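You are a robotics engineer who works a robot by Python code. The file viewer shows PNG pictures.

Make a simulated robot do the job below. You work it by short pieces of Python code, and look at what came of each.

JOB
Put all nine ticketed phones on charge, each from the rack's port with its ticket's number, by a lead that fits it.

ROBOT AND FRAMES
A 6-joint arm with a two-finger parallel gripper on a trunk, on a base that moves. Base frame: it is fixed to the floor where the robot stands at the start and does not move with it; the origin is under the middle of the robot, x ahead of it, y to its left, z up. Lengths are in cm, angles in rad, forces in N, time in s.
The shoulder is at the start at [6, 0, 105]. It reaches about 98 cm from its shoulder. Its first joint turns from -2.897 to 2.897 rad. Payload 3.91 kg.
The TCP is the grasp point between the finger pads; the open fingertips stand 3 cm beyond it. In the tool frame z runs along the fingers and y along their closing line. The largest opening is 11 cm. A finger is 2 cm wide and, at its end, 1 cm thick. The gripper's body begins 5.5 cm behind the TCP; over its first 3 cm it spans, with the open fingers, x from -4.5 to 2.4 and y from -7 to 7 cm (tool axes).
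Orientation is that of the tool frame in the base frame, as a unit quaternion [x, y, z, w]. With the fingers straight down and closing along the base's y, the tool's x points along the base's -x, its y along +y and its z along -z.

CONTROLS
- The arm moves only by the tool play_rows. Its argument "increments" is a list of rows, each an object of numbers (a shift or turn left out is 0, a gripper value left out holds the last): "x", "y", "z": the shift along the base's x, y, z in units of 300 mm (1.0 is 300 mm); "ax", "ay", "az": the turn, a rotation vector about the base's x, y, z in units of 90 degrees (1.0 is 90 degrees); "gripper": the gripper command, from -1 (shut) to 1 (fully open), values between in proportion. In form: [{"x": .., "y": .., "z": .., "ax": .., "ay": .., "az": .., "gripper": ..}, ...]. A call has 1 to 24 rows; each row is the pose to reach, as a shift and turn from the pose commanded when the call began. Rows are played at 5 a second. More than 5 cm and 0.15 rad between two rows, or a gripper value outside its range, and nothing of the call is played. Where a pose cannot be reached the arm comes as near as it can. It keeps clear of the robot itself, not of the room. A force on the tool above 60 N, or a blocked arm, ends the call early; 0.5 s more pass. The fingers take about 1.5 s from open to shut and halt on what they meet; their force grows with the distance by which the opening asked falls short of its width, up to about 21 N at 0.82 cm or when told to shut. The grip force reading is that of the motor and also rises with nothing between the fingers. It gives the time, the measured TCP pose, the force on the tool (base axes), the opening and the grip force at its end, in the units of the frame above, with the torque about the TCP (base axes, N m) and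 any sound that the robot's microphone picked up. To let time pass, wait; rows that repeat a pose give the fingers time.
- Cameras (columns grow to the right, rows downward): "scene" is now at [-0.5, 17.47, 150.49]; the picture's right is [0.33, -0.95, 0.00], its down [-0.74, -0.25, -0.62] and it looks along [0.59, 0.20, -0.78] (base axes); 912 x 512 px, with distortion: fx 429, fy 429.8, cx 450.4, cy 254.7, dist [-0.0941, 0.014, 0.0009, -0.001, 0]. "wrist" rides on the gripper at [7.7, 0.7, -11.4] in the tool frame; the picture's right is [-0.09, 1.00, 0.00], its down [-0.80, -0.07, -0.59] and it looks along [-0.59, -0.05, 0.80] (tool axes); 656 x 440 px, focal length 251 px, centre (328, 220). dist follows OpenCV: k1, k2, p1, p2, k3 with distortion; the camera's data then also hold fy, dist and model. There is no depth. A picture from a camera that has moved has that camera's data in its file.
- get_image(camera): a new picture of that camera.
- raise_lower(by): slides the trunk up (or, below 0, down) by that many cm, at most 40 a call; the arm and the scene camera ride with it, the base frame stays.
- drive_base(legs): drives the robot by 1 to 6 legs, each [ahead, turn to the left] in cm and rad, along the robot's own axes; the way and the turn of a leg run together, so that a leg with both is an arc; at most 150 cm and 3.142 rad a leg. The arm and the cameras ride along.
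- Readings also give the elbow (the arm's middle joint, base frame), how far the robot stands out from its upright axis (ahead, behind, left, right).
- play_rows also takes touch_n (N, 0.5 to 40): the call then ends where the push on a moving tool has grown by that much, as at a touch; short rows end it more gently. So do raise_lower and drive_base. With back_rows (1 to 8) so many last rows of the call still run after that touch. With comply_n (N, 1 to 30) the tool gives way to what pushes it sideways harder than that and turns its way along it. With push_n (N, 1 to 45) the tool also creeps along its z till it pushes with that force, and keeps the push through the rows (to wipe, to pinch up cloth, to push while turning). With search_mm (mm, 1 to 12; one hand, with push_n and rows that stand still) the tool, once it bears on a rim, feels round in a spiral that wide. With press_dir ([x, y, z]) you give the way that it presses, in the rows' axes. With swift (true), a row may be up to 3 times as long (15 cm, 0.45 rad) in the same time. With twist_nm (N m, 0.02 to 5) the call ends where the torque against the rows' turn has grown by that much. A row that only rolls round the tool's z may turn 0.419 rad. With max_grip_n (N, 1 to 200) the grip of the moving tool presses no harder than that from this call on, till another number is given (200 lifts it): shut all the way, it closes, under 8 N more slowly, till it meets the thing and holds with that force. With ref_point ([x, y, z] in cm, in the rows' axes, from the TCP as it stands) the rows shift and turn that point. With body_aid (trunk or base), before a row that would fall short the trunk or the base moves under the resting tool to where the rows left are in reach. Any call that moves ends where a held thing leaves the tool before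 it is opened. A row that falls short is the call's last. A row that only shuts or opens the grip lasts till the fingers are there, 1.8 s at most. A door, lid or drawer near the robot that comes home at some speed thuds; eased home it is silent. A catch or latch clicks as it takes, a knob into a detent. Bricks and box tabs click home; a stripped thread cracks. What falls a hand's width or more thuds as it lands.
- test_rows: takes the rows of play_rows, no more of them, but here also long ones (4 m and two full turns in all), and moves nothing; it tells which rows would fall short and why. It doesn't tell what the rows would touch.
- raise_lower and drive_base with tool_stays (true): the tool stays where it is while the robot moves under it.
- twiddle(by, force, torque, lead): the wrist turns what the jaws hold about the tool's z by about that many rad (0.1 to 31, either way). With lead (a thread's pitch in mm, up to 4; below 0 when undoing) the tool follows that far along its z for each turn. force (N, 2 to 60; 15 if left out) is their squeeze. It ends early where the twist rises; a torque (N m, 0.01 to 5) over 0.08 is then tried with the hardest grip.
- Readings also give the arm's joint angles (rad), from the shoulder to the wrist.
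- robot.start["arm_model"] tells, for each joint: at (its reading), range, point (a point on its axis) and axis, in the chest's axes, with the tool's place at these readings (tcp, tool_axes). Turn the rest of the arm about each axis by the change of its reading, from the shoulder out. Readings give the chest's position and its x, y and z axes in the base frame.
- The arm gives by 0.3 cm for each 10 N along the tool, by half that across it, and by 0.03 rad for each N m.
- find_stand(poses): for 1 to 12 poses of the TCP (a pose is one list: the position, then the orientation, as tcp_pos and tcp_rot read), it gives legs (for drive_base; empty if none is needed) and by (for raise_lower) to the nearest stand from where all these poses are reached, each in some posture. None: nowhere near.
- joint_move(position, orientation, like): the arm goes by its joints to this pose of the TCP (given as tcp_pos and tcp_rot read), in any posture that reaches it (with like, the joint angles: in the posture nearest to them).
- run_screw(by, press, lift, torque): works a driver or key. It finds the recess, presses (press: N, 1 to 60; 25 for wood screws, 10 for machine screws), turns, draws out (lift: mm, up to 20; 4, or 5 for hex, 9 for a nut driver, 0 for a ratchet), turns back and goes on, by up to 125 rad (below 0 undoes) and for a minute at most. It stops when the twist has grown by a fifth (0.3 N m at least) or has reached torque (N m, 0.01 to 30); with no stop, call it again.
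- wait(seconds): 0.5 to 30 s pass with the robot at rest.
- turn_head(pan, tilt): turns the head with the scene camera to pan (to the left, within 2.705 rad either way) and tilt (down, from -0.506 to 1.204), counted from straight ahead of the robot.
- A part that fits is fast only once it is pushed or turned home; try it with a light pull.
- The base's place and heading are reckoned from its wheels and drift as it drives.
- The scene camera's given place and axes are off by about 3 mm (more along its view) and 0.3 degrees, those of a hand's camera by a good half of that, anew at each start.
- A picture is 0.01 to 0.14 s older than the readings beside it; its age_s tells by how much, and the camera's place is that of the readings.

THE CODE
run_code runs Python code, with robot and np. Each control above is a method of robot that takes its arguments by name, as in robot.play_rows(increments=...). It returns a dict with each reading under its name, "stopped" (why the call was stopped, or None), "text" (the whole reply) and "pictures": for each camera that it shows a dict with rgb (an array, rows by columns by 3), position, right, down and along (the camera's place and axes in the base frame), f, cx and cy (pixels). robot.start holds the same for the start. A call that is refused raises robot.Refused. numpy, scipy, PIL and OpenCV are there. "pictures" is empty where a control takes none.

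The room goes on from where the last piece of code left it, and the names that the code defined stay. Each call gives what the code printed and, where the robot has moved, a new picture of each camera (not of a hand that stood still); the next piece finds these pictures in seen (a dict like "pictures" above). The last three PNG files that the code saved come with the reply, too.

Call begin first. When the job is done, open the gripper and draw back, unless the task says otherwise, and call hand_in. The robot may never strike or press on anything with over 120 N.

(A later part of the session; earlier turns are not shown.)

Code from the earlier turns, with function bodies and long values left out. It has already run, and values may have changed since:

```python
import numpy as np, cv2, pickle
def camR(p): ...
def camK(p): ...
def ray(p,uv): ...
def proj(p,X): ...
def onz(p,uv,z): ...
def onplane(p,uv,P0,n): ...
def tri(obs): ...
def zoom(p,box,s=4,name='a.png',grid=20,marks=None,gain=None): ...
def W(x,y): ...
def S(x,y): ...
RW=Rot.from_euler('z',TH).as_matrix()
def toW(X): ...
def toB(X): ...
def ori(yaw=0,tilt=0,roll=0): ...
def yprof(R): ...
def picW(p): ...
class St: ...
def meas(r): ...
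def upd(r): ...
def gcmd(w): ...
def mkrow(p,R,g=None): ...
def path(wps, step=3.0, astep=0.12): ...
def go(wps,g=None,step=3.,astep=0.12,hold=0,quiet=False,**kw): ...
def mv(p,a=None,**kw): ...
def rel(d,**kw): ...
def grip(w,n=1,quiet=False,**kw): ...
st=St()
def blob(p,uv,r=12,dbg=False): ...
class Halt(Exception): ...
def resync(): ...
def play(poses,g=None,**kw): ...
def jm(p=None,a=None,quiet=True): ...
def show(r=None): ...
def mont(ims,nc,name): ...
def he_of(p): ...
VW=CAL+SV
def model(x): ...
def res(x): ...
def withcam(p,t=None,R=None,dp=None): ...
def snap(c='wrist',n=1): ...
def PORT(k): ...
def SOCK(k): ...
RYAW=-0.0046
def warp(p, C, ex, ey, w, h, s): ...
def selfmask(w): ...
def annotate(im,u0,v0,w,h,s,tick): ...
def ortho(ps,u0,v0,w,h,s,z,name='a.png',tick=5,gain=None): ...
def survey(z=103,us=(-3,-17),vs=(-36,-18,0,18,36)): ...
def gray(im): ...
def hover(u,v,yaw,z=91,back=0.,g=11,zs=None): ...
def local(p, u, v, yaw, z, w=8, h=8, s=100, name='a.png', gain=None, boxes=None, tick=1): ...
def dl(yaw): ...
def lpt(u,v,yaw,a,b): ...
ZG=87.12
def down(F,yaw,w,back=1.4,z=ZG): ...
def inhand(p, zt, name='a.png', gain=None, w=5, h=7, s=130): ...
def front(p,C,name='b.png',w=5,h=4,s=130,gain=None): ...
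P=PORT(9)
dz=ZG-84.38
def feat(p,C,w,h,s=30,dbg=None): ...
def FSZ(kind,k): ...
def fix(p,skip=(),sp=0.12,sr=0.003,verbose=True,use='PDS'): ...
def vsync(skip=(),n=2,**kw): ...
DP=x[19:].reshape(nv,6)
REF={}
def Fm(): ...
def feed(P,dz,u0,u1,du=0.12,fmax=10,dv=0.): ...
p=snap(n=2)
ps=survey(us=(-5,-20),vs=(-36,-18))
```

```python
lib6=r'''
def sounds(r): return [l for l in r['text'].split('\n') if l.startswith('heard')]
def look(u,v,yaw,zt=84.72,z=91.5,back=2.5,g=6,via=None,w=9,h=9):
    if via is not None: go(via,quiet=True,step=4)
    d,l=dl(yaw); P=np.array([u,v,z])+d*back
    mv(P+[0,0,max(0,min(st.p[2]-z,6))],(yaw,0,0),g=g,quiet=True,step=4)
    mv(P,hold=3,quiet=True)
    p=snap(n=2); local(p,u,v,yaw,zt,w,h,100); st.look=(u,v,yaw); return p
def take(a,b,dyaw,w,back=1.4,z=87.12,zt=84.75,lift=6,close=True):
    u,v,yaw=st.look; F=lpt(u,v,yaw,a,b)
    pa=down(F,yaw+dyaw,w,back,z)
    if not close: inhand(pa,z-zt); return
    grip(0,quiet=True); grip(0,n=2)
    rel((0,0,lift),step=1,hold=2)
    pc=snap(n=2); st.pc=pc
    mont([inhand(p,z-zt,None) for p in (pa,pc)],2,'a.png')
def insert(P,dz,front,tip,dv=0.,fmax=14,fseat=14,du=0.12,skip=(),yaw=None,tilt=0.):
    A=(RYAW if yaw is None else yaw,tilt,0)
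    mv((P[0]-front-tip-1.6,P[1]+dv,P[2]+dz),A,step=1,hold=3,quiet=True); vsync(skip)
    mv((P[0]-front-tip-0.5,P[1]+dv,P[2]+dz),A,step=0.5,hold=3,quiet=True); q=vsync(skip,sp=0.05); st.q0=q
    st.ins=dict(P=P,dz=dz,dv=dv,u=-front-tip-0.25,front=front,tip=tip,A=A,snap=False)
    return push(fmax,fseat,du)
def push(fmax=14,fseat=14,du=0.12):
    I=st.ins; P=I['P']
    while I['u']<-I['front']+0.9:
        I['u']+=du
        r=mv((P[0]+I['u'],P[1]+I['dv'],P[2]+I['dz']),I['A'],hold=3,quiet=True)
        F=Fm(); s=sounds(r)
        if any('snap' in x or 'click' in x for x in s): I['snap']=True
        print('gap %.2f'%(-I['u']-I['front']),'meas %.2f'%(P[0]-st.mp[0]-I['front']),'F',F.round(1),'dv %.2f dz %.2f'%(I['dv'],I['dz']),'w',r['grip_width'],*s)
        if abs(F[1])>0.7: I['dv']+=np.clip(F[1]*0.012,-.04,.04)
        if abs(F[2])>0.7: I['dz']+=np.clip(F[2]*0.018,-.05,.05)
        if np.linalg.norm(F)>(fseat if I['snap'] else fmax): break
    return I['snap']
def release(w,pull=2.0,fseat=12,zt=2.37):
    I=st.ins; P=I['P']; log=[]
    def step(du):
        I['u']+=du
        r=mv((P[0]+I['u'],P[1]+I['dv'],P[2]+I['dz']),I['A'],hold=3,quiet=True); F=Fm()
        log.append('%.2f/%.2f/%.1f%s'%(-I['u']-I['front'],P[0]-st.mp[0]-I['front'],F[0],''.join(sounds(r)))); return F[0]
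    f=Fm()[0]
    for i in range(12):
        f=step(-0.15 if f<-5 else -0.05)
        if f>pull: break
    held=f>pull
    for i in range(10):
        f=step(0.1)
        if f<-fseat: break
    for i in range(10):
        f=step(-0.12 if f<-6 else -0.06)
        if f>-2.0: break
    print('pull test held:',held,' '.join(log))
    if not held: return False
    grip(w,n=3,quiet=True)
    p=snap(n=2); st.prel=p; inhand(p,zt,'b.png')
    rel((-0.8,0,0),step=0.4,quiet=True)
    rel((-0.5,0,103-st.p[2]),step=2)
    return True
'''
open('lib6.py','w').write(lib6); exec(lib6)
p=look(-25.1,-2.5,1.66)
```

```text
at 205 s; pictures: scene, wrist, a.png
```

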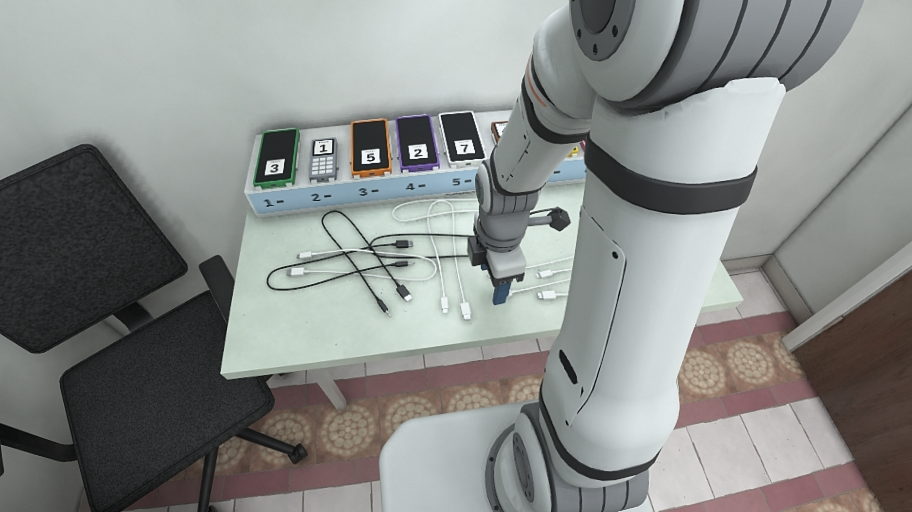

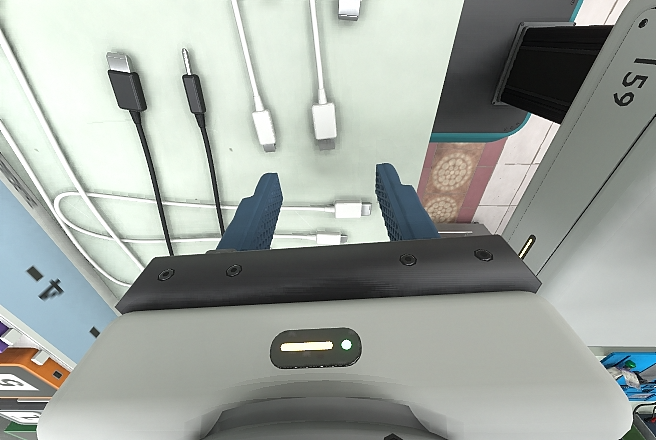

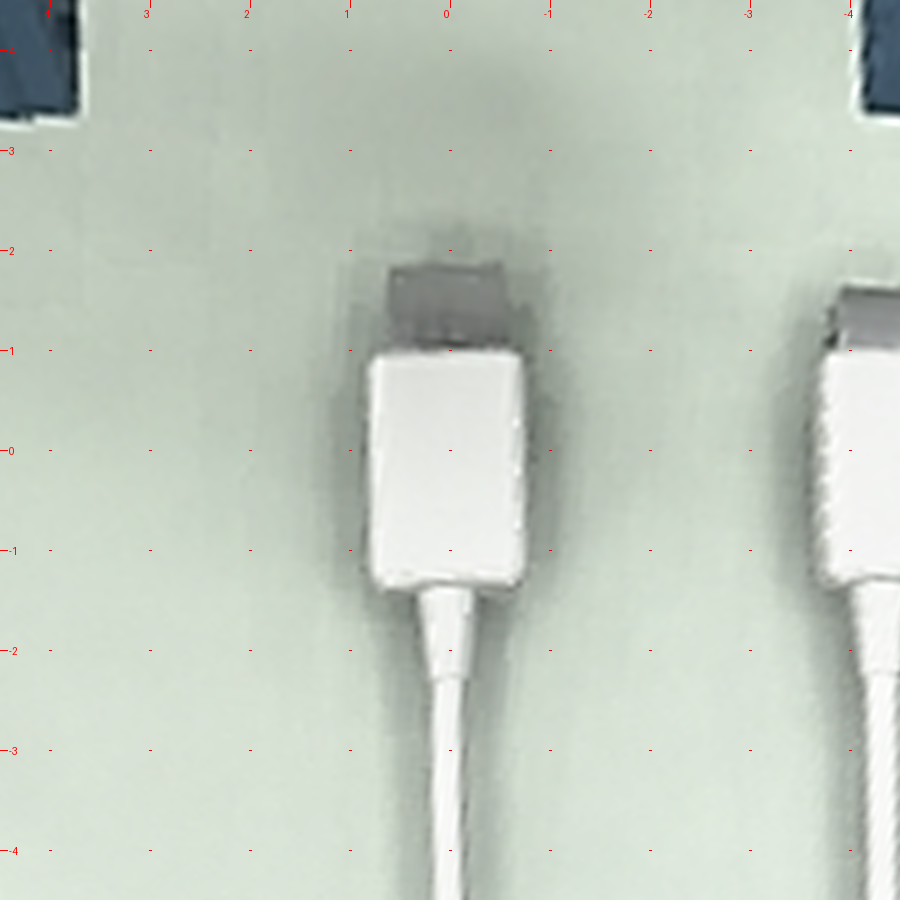

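```python
take(1.02,0.02,0.0,3.0)
go([((-15,-4,93.5),(1.1,0,0)),((-7,-10,93.5),(0.55,0,0)),((-5,-19.6,93),(0,0,0))],step=1.5,astep=0.08,hold=2)
p=snap(n=2); inhand(p,2.37,'b.png')
```

```text
t 208.4 pos [-24.94  -2.94  87.2 ] ypr [1.663 0.002 0.001] cmd [-25.09  -2.88  87.12] F [ 0.2  0.1 -0.2] T [-0.    0.01 -0.01] w 3.02 gf 0.1 j7 -1.728 stop None
t 209.7 pos [-24.99  -2.94  87.17] ypr [1.663 0.002 0.001] cmd [-25.09  -2.88  87.12] F [0.  0.3 0.1] T [-0.02  0.02  0.  ] w 1.51 gf 20.8 j7 -1.728 stop None
t 211.4 pos [-24.83  -2.96  93.18] ypr [1.663 0.002 0.001] cmd [-25.09  -2.88  93.12] F [-0.4 -0.1  0.3] T [ 0.01 -0.03  0.  ] w 1.51 gf 21.1 j7 -1.726 stop None
t 216.2 pos [ -4.89 -19.57  93.09] ypr [ 0.002 -0.001 -0.002] cmd [ -5.  -19.6  93. ] F [-0.2 -0.5 -0.3] T [ 0.01  0.01 -0.02] w 1.52 gf 20.8 j7 -0.346 stop None
at 216 s; pictures: scene, wrist, a.png, b.png
```

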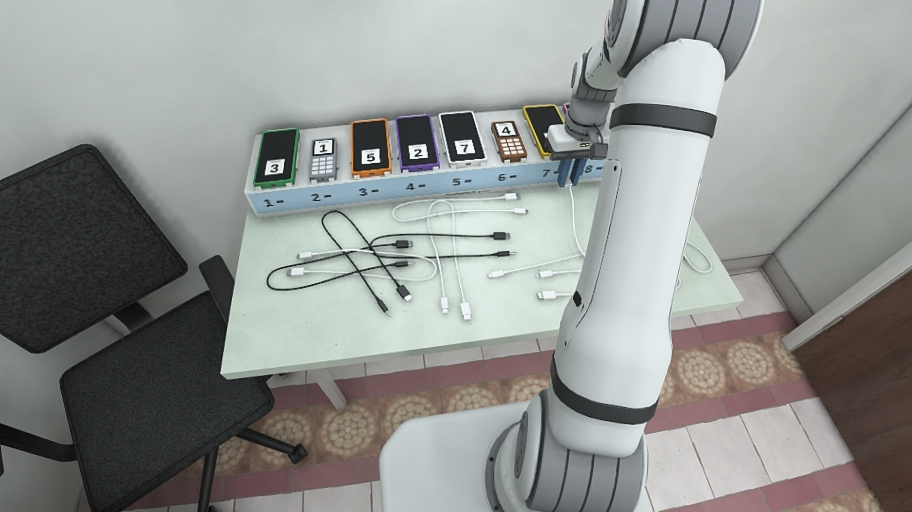

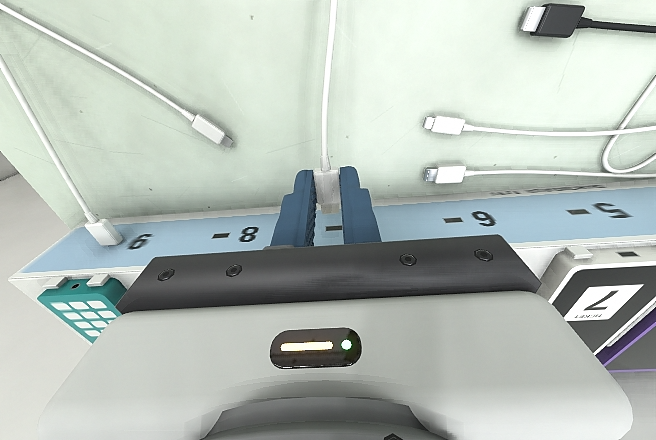

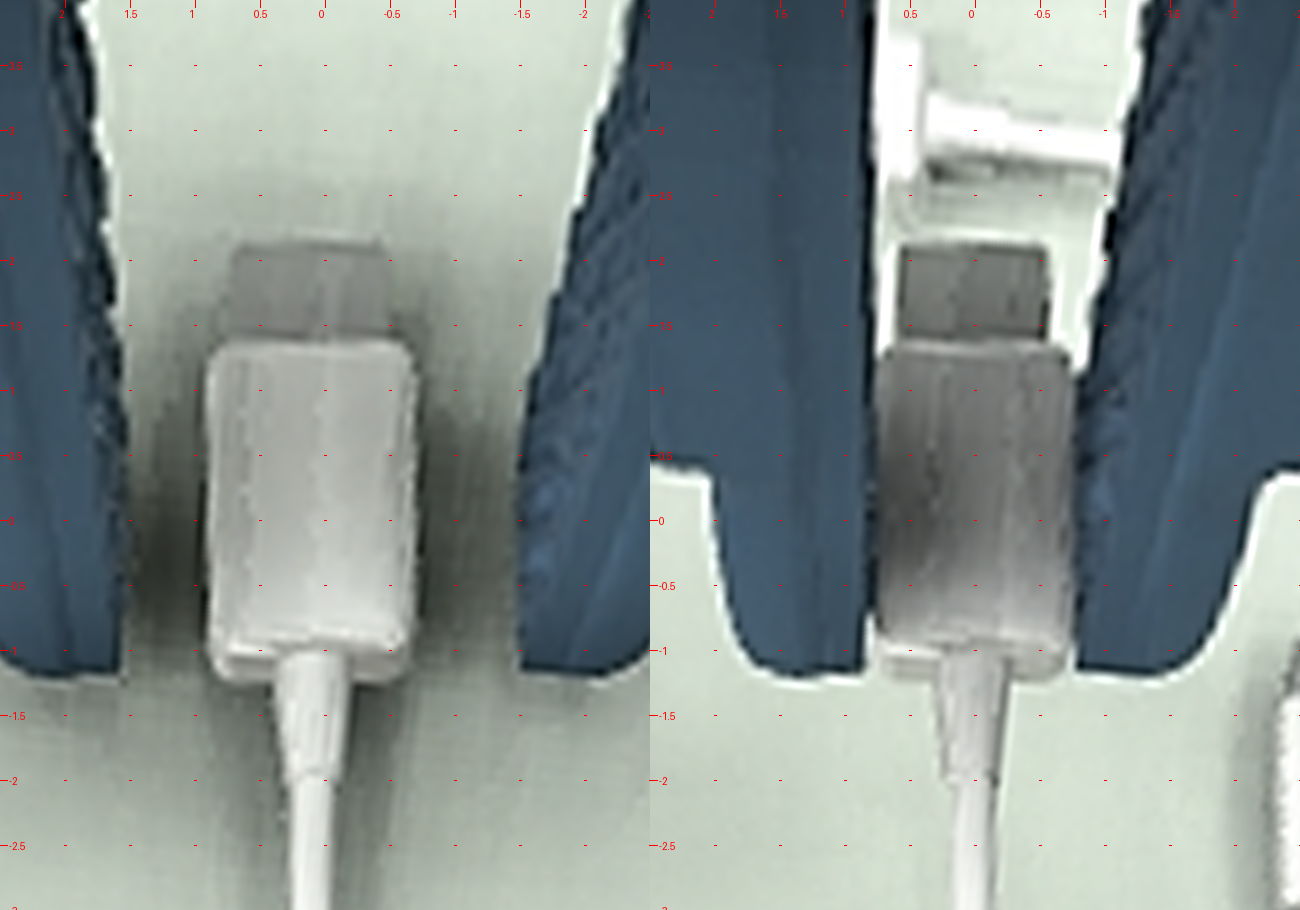

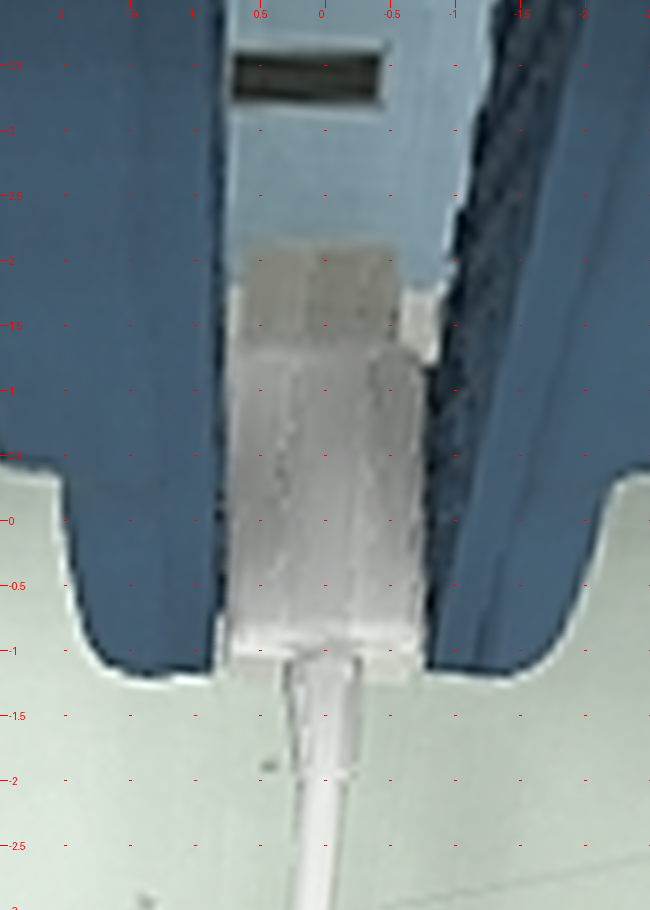

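```python
ok=insert(PORT(7),2.72,1.37,0.95,skip=[('P',9)])
if ok: release(2.8)
else: inhand(snap(n=2),2.37,'b.png')
```

```text
fix [ 0.074 -0.054 -0.028] [-0.002 -0.    -0.002] P5(-0.1,0.0) P6(-0.1,0.1) D6(0.9,-0.1) P8(0.0,0.1) D8(-0.0,-0.1)
fix [ 0.036  0.061 -0.008] [-0.003 -0.    -0.003] P5(-0.1,0.1) P6(-0.2,0.1) D6(1.0,-0.0) P7(-0.0,-0.0) P8(0.3,-0.1) D8(0.1,-0.1) D9(-0.2,0.2)
gap 1.08 meas 0.91 F [0.2 0.2 0.2] dv 0.00 dz 2.72 w 1.52
gap 0.96 meas 1.03 F [-0.2  0.   0.4] dv 0.00 dz 2.72 w 1.51
gap 0.84 meas 0.85 F [-0.2  0.3 -1.2] dv 0.00 dz 2.72 w 1.51
gap 0.72 meas 0.70 F [-1.2  0.3  0.6] dv 0.00 dz 2.70 w 1.51
gap 0.60 meas 0.64 F [-2.3  0.2  0.7] dv 0.00 dz 2.70 w 1.51
gap 0.48 meas 0.71 F [-3.6  0.6 -1.7] dv 0.00 dz 2.71 w 1.51
gap 0.36 meas 0.66 F [-5.6  0.1  0.8] dv 0.00 dz 2.68 w 1.51
gap 0.24 meas 0.54 F [-6.1 -0.8  1.4] dv 0.00 dz 2.70 w 1.51
gap 0.12 meas 0.34 F [-8.1 -0.4  0.2] dv -0.01 dz 2.72 w 1.51
gap -0.00 meas 0.29 F [-10.1  -0.8   1.2] dv -0.01 dz 2.72 w 1.51
gap -0.12 meas 0.31 F [-11.3  -0.7   0.2] dv -0.02 dz 2.74 w 1.51
gap -0.24 meas -0.11 F [-8.8  0.5  0.8] dv -0.02 dz 2.74 w 1.51 heard: snap
gap -0.36 meas -0.16 F [-9.1  1.1 -0.3] dv -0.02 dz 2.76 w 1.51
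gap -0.48 meas -0.08 F [-10.9  -0.3   1.5] dv -0.01 dz 2.76 w 1.51
gap -0.60 meas -0.09 F [-12.1   1.7  -0.6] dv -0.01 dz 2.78 w 1.51
gap -0.72 meas -0.11 F [-17.2   0.7   0. ] dv 0.01 dz 2.78 w 1.51
pull test held: True -0.57/-0.09/-12.7 -0.42/-0.09/-9.2 -0.27/-0.08/-6.0 -0.12/-0.07/-3.6 -0.07/-0.07/-3.6 -0.02/-0.06/-0.6 0.03/-0.06/-1.1 0.08/-0.05/2.1 -0.02/-0.05/2.8 -0.12/-0.07/-2.4 -0.22/-0.07/-4.6 -0.32/-0.09/-7.1 -0.42/-0.09/-9.0 -0.52/-0.10/-11.3 -0.62/-0.11/-12.9 -0.50/-0.09/-10.2 -0.38/-0.09/-7.0 -0.26/-0.08/-4.8 -0.20/-0.08/-4.8 -0.14/-0.07/-2.6 -0.08/-0.07/-2.5 -0.02/-0.06/-0.8
t 256.7 pos [ -2.31 -19.47 103.13] ypr [ 0.    -0.003  0.005] cmd [ -2.32 -19.58 103.  ] F [ 0.1 -0.1 -0.3] T [-0.03  0.03 -0.02] w 2.82 gf 0.1 j7 -0.335 stop None
at 257 s; pictures: scene, wrist, b.png
```

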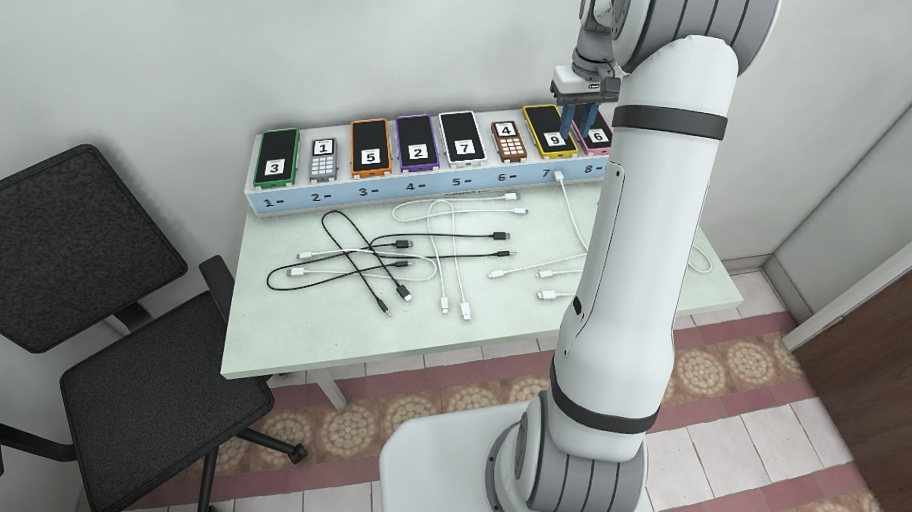

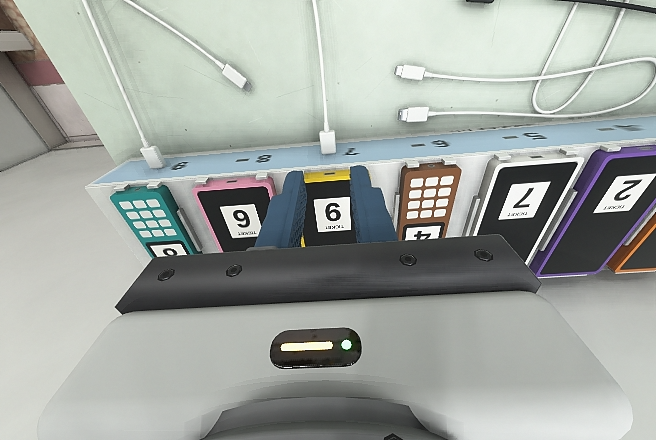

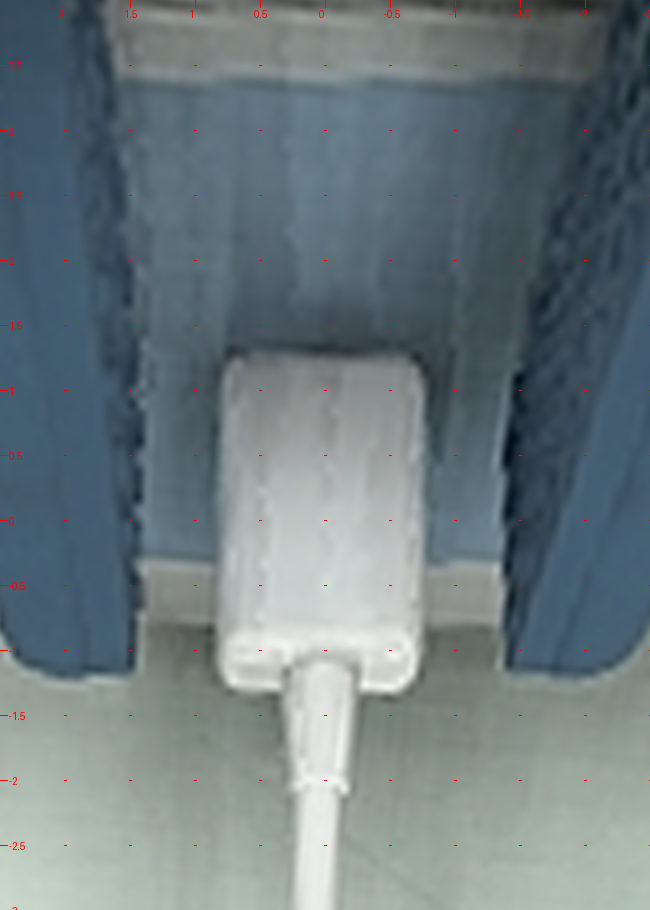

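```python
def vsync(skip=(),n=2,**kw):
    p=snap(n=n); dp,q=fix(p,list(skip)+USED,**kw)
    st.p=q['cp'].copy(); st.pic['wrist']=q
    return q
USED=[('P',9),('P',7)]
# re-measure the digit 6 from clean views only
L=[]
for i,p_ in enumerate(VW):
    q=withcam(p_,dp=DP[i]); f=feat(q,REF[('D',6)][0],2.8,3.2)
    if f and np.linalg.norm(q['position']-PORT(6))<30: L.append(np.r_[i,f[0]-PORT(6),f[1]])
print(np.array(L))
def sync(): jm(st.p.round(1),(st.yaw,0,0))
sync()
ps=survey(us=(-5,-20),vs=(-36,-18,0))
ortho(ps,-15,-18,64,38,25,84.4,'b.png')
p=look(-7.4,-28.7,0.75,zt=84.65,g=3,via=[((-8,-28,100),(0.5,0,0))])
```

```text
[[ 0.     0.001  2.475  0.049  1.422]
 [ 2.     0.001  2.458 -0.014  1.65 ]
 [ 3.     0.001  2.411  0.018  1.508]
 [ 4.     0.002  2.477  0.046  1.493]
 [ 5.     0.002  2.487  0.067  1.388]
 [ 7.     0.002  2.477  0.018  1.554]
 [13.     0.001  2.471  0.028  1.518]
 [19.     0.001  2.465  0.019  1.525]
 [20.     0.001  2.441  0.02   1.521]
 [21.     0.001  2.407  0.013  1.553]
 [22.     0.001  2.386  0.016  1.545]]
at 270 s; pictures: scene, wrist, b.png, a.png
```

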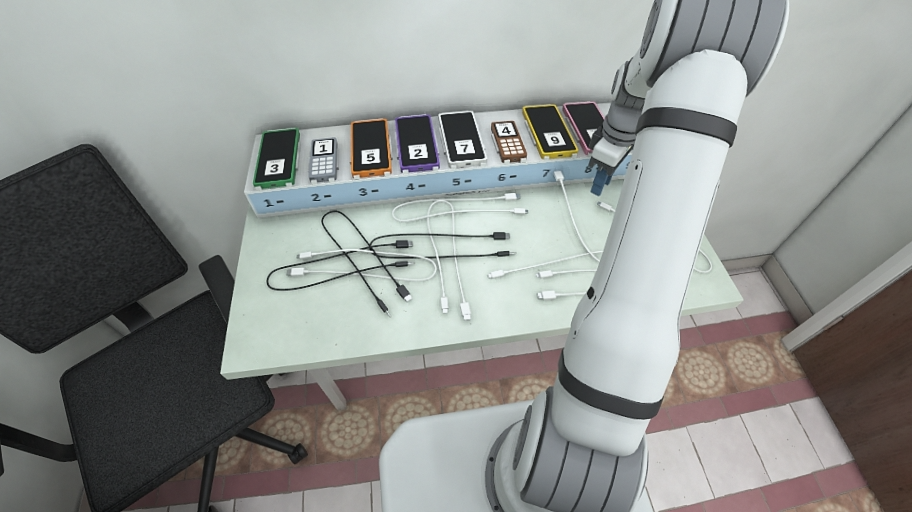

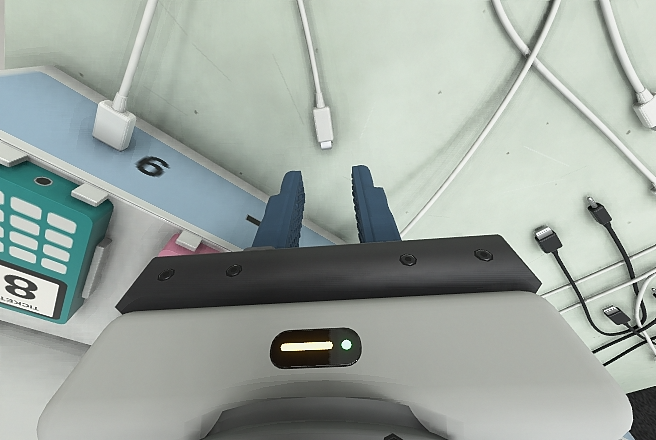

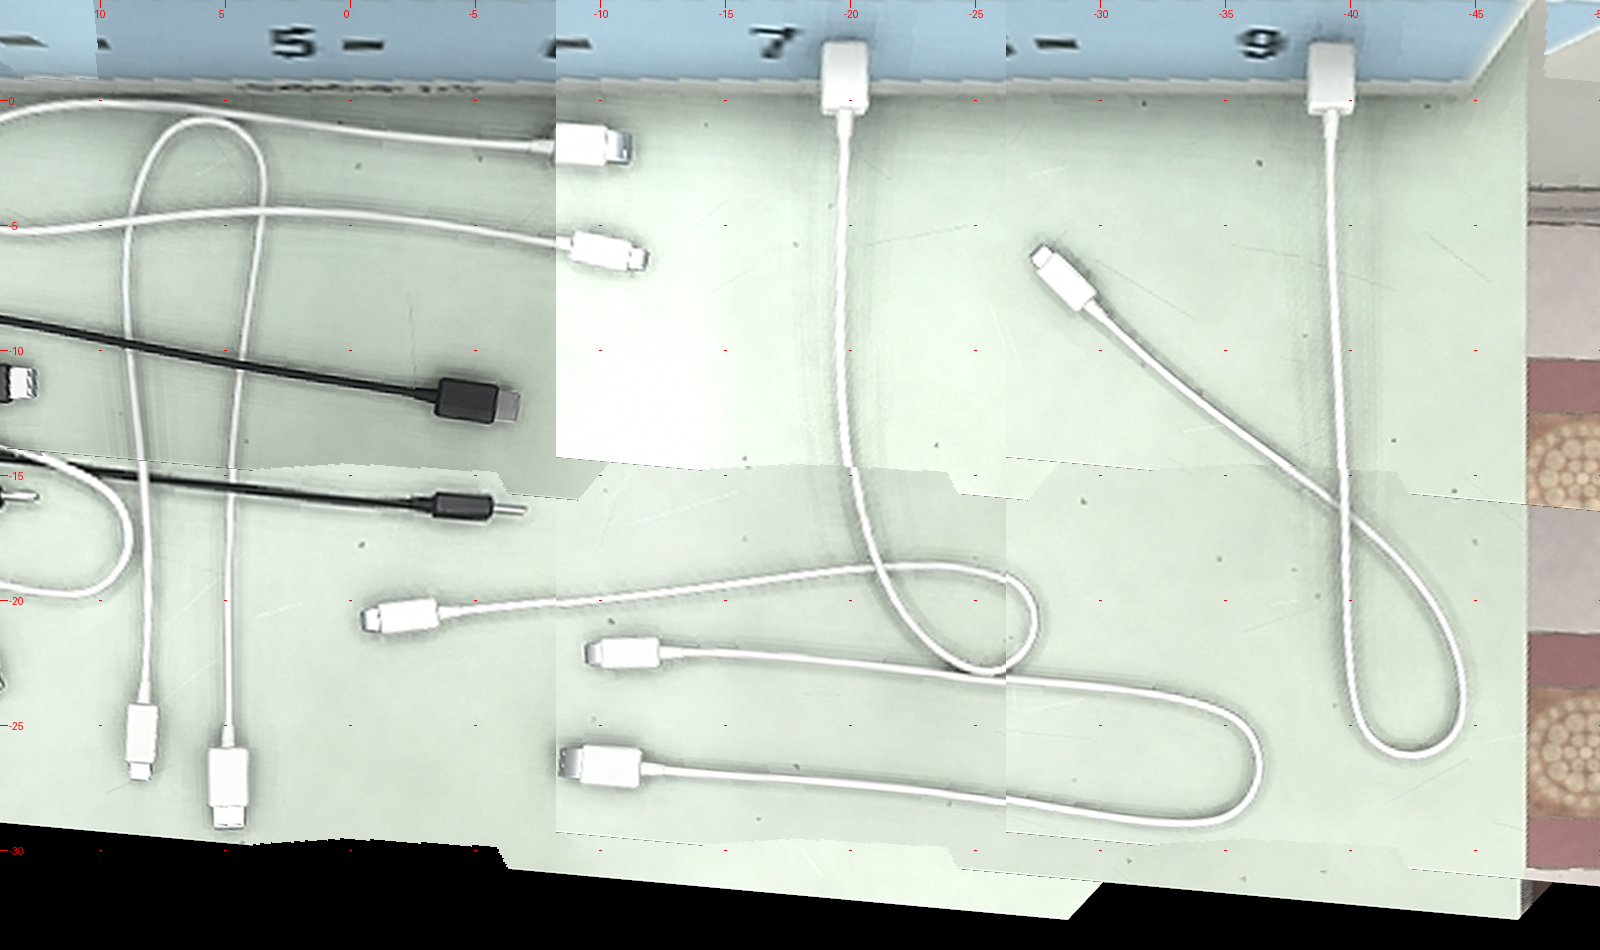

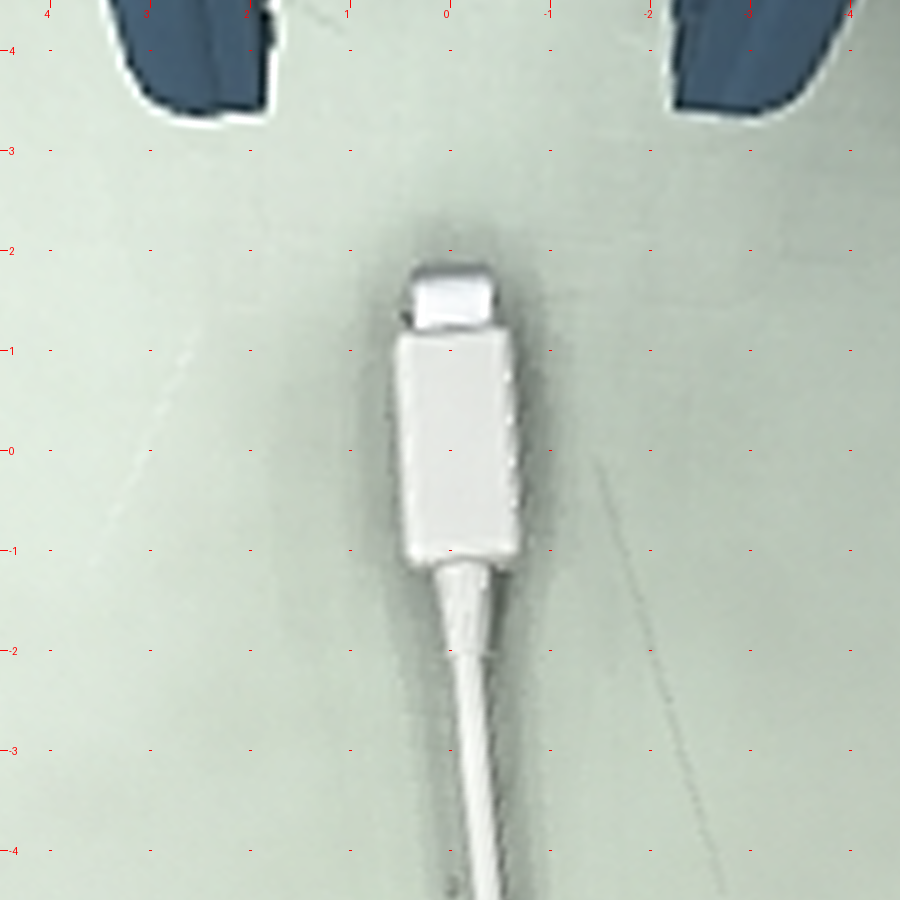

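```python
REF[('D',6)]=(PORT(6)+[0,2.44,0.02],1.52)
def down(F,yaw,w,back=1.4,z=ZG):
    d,l=dl(yaw); P=np.array([F[0],F[1],0])-back*d
    mv(P+[0,0,max(90.5,min(st.p[2],91.5))],(yaw,0,0),g=w,hold=4,quiet=True)
    r=mv(P+[0,0,z+0.3],step=0.4,quiet=True,touch_n=3)
    if r['stopped']: rel((0,0,2)); raise Halt('touched on the way down')
    r=mv(P+[0,0,z],step=0.3,hold=3)
    return snap(n=2)
take(1.22,-0.03,0.045,2.4,back=1.45,z=87.08,zt=84.63,lift=5)
```

```text
t 274.3 pos [ -7.27 -28.91  86.92] ypr [ 0.795 -0.003 -0.   ] cmd [ -7.5  -28.93  87.08] F [-0.2 -0.1  0.2] T [-0.02  0.04  0.  ] w 2.46 gf 0.0 j7 -1.314 stop None
t 275.6 pos [ -7.25 -28.9   86.9 ] ypr [ 0.795 -0.003 -0.   ] cmd [ -7.5  -28.93  87.08] F [-0.  -0.1 -0.4] T [-0.01  0.01  0.01] w 1.12 gf 21.2 j7 -1.314 stop None
t 277.1 pos [ -7.48 -28.87  92.07] ypr [ 0.795 -0.002  0.001] cmd [ -7.5  -28.93  92.08] F [-0.3 -0.5 -0.2] T [ 0.01  0.02 -0.01] w 1.12 gf 20.9 j7 -1.314 stop None
at 277 s; pictures: scene, wrist, a.png
```

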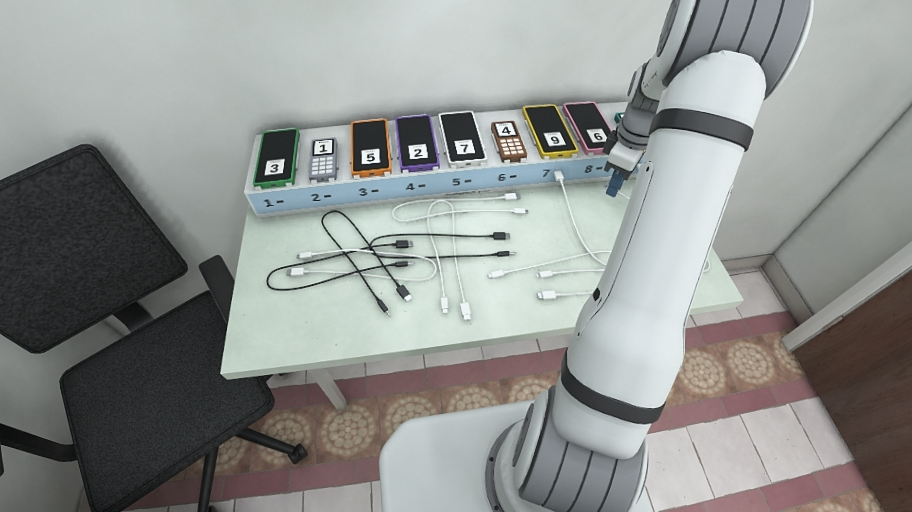

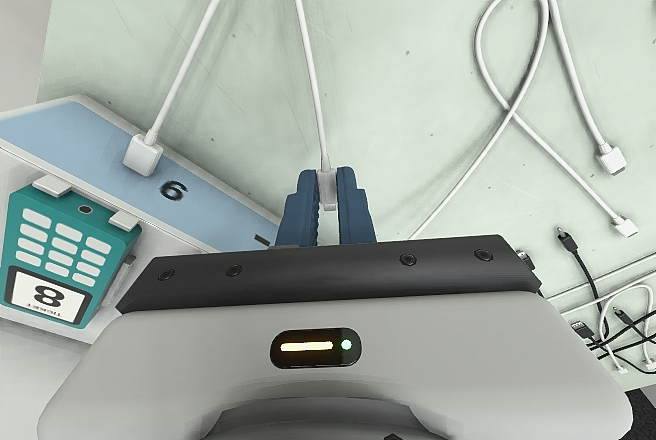

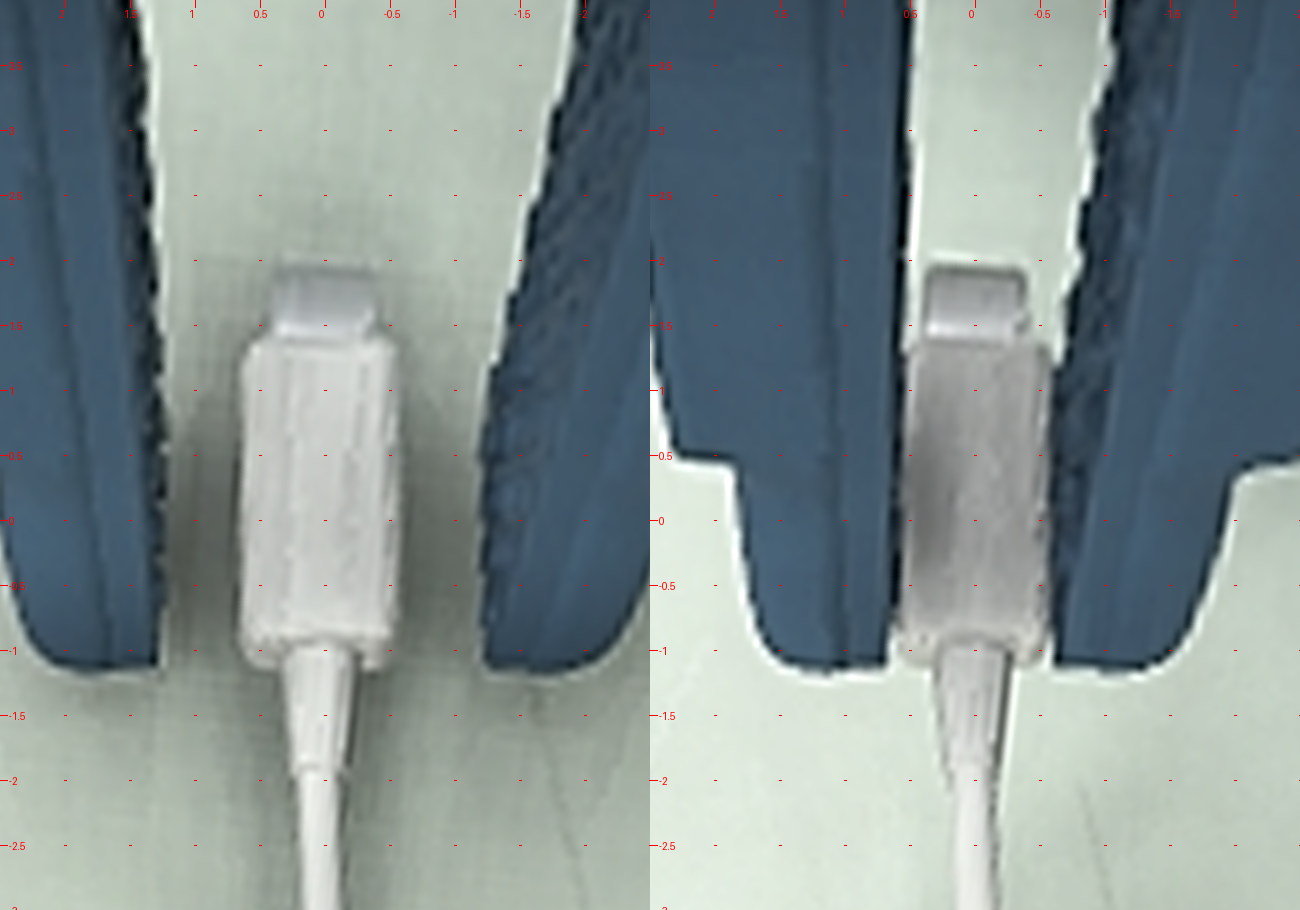

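```python
go([((-7,-27,95.5),(0.65,0,0)),((-5,-19.6,95.5),(0,0,0))],step=1.2,astep=0.08,hold=2)
p=snap(n=2)
ok=insert(SOCK(7),2.75,1.39,0.7,fmax=8,fseat=10,du=0.1)
mont([inhand(q,2.45,None) for q in (p,st.q0,snap(n=2))],3,'a.png')
```

```text
t 280.2 pos [ -4.89 -19.51  95.6 ] ypr [-0.002 -0.001  0.004] cmd [ -5.  -19.6  95.5] F [-0.2 -0.1 -0.2] T [ 0.03  0.   -0.03] w 1.12 gf 21.0 j7 -0.354 stop None
fix [-0.014 -0.095 -0.072] [0.001 0.004 0.001] P5(-0.0,0.1) D5(0.6,-0.1) S5(-0.3,0.1) P6(-0.0,0.1) D6(0.3,-0.3) S6(-0.6,-0.0) S7(1.1,-0.1) P8(0.0,-0.0) D8(-0.1,-0.1) S8(-0.1,0.0) D9(-0.6,0.1) S9(0.3,0.1)
fix [-0.025  0.034  0.009] [0.002 0.004 0.001] P5(-0.0,0.1) D5(0.5,-0.2) S5(-0.3,-0.0) P6(0.0,0.1) D6(0.4,-0.3) S6(-0.1,0.2) S7(-0.1,0.0) P8(0.1,-0.1) D8(0.1,-0.3) S8(0.1,0.0) D9(-0.5,-0.0) S9(0.0,0.2)
gap 0.85 meas 0.85 F [ 0.2 -0.  -0.1] dv 0.00 dz 2.75 w 1.12
gap 0.75 meas 0.62 F [-0.3 -0.1 -1.1] dv 0.00 dz 2.75 w 1.12
gap 0.65 meas 0.62 F [-0.3 -0.2 -1.2] dv 0.00 dz 2.73 w 1.12
gap 0.55 meas 0.55 F [-1.5 -0.2 -0.9] dv 0.00 dz 2.71 w 1.12
gap 0.45 meas 0.50 F [-3.  -0.3 -1.6] dv 0.00 dz 2.69 w 1.12
gap 0.35 meas 0.53 F [-4.5  0.5 -1.5] dv 0.00 dz 2.66 w 1.12
gap 0.25 meas 0.51 F [-5.6  0.7 -1.4] dv 0.00 dz 2.63 w 1.12
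gap 0.15 meas 0.30 F [-7.2 -0.6 -0.6] dv 0.01 dz 2.61 w 1.12
gap 0.05 meas 0.25 F [-7.7  0.7 -1.5] dv 0.01 dz 2.61 w 1.12
gap -0.05 meas 0.23 F [-8.9 -0.7 -0.7] dv 0.01 dz 2.58 w 1.12
at 293 s; pictures: scene, wrist, a.png
```

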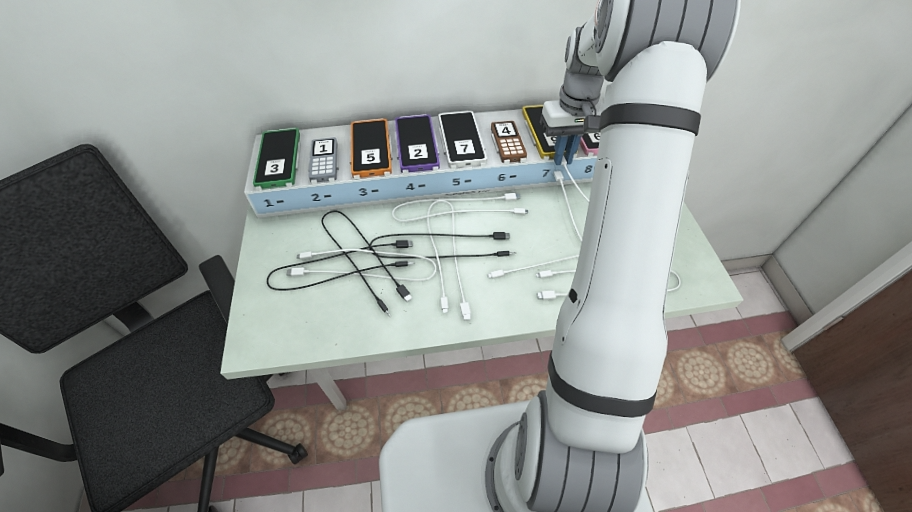

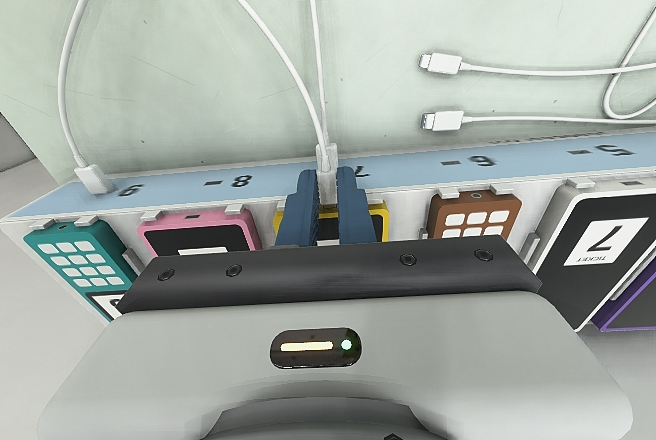

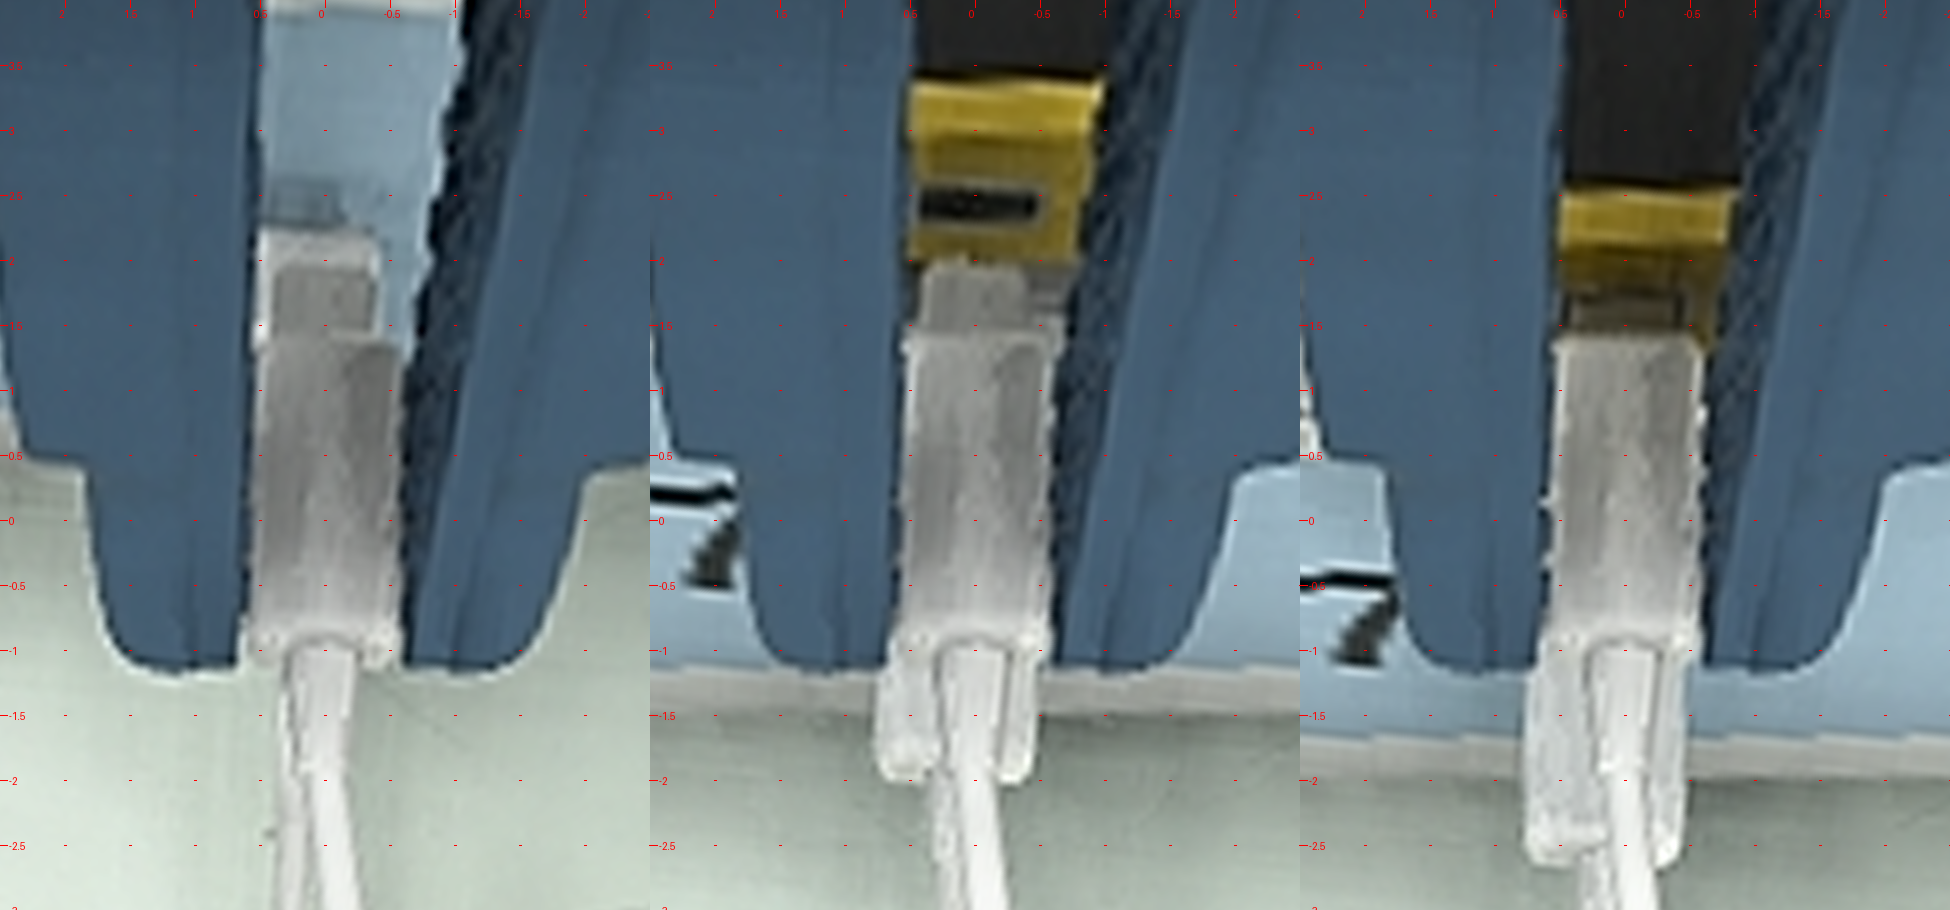

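```python
ok=push(13,12,0.1)
if ok: release(2.4,fseat=10,zt=2.45)
else: inhand(snap(n=2),2.45,'b.png')
```

```text
gap -0.15 meas 0.28 F [-10.7  -0.7  -0.5] dv -0.00 dz 2.58 w 1.12
gap -0.25 meas -0.03 F [-8.1 -0.5 -0.3] dv -0.01 dz 2.58 w 1.12 heard: snap
gap -0.35 meas -0.07 F [-8.1 -0.6 -1.6] dv -0.01 dz 2.58 w 1.12
gap -0.45 meas -0.10 F [-10.7  -1.   -0.8] dv -0.01 dz 2.55 w 1.12
gap -0.55 meas -0.15 F [-13.1  -0.5   0.3] dv -0.02 dz 2.54 w 1.12
pull test held: True -0.40/-0.14/-10.6 -0.25/-0.13/-6.3 -0.10/-0.12/-4.4 -0.05/-0.11/-1.3 -0.00/-0.11/1.4 0.05/-0.11/1.6 0.10/-0.10/2.5 -0.00/-0.11/-0.1 -0.10/-0.11/-2.5 -0.20/-0.16/-3.9 -0.30/-0.16/-4.7 -0.40/-0.14/-7.1 -0.50/-0.15/-8.7 -0.60/-0.16/-11.0 -0.48/-0.15/-9.3 -0.36/-0.14/-6.9 -0.24/-0.13/-4.5 -0.18/-0.13/-2.3 -0.12/-0.13/-2.7 -0.06/-0.12/-0.5
t 318.8 pos [ -1.89 -19.46 103.04] ypr [-0.004  0.001  0.002] cmd [ -1.89 -19.62 103.  ] F [ 0.2 -1.3  0.1] T [-0.    0.01 -0.01] w 2.43 gf 0.1 j7 -0.325 stop None
at 319 s; pictures: scene, wrist, b.png
```

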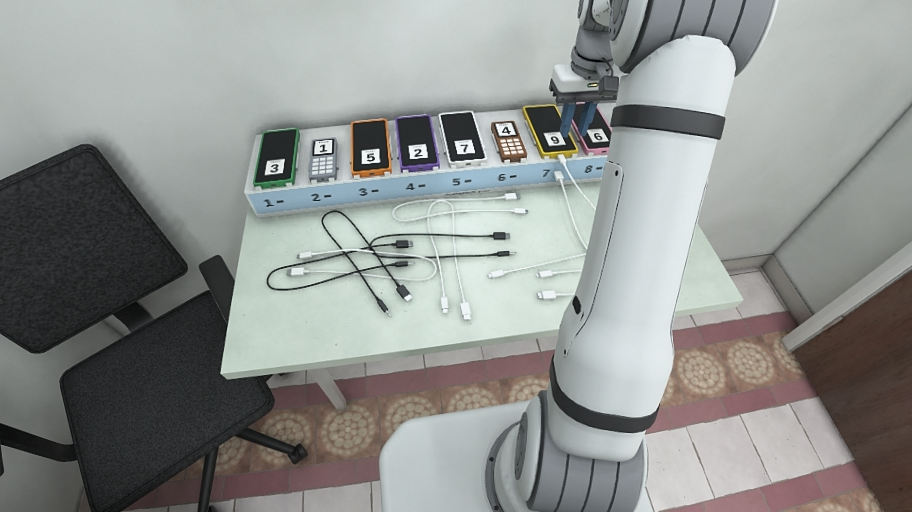

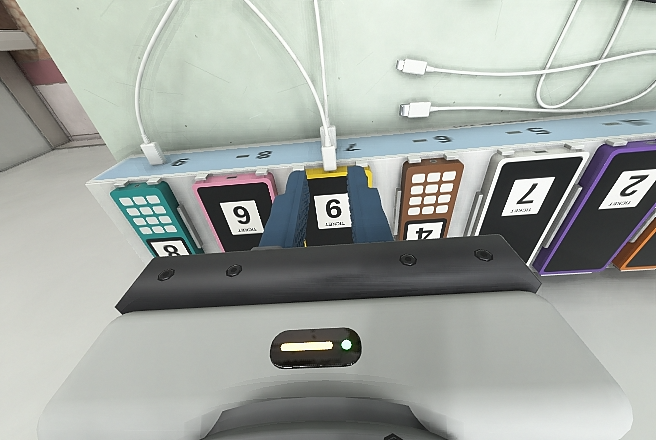

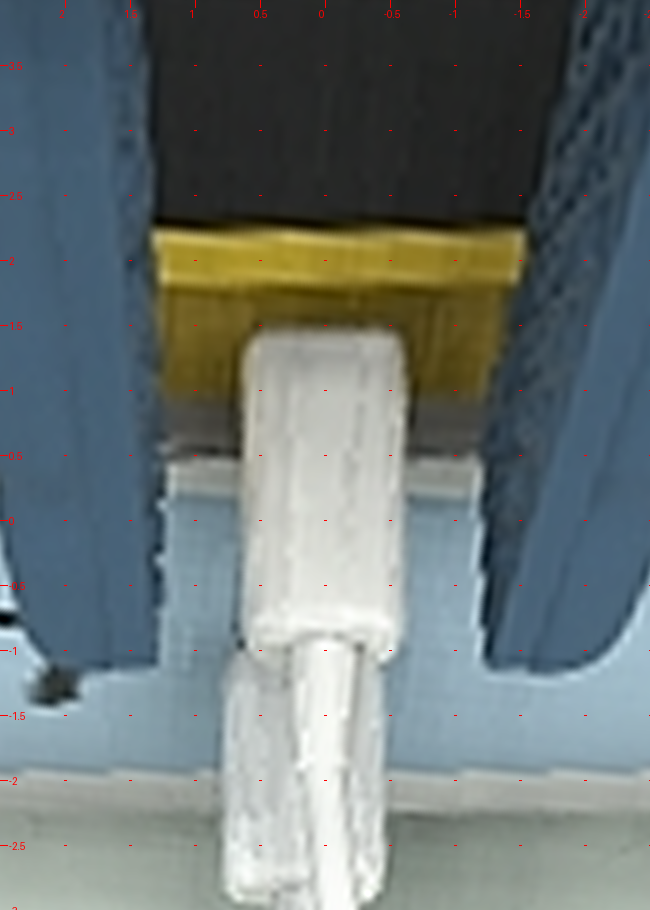

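```python
USED+=[('S',7)]
sync()
ps=survey(us=(-5,-21))
ortho(ps,-15.5,0,96,38,20,84.4,'a.png')
```

```text
at 335 s; pictures: scene, wrist, a.png
```

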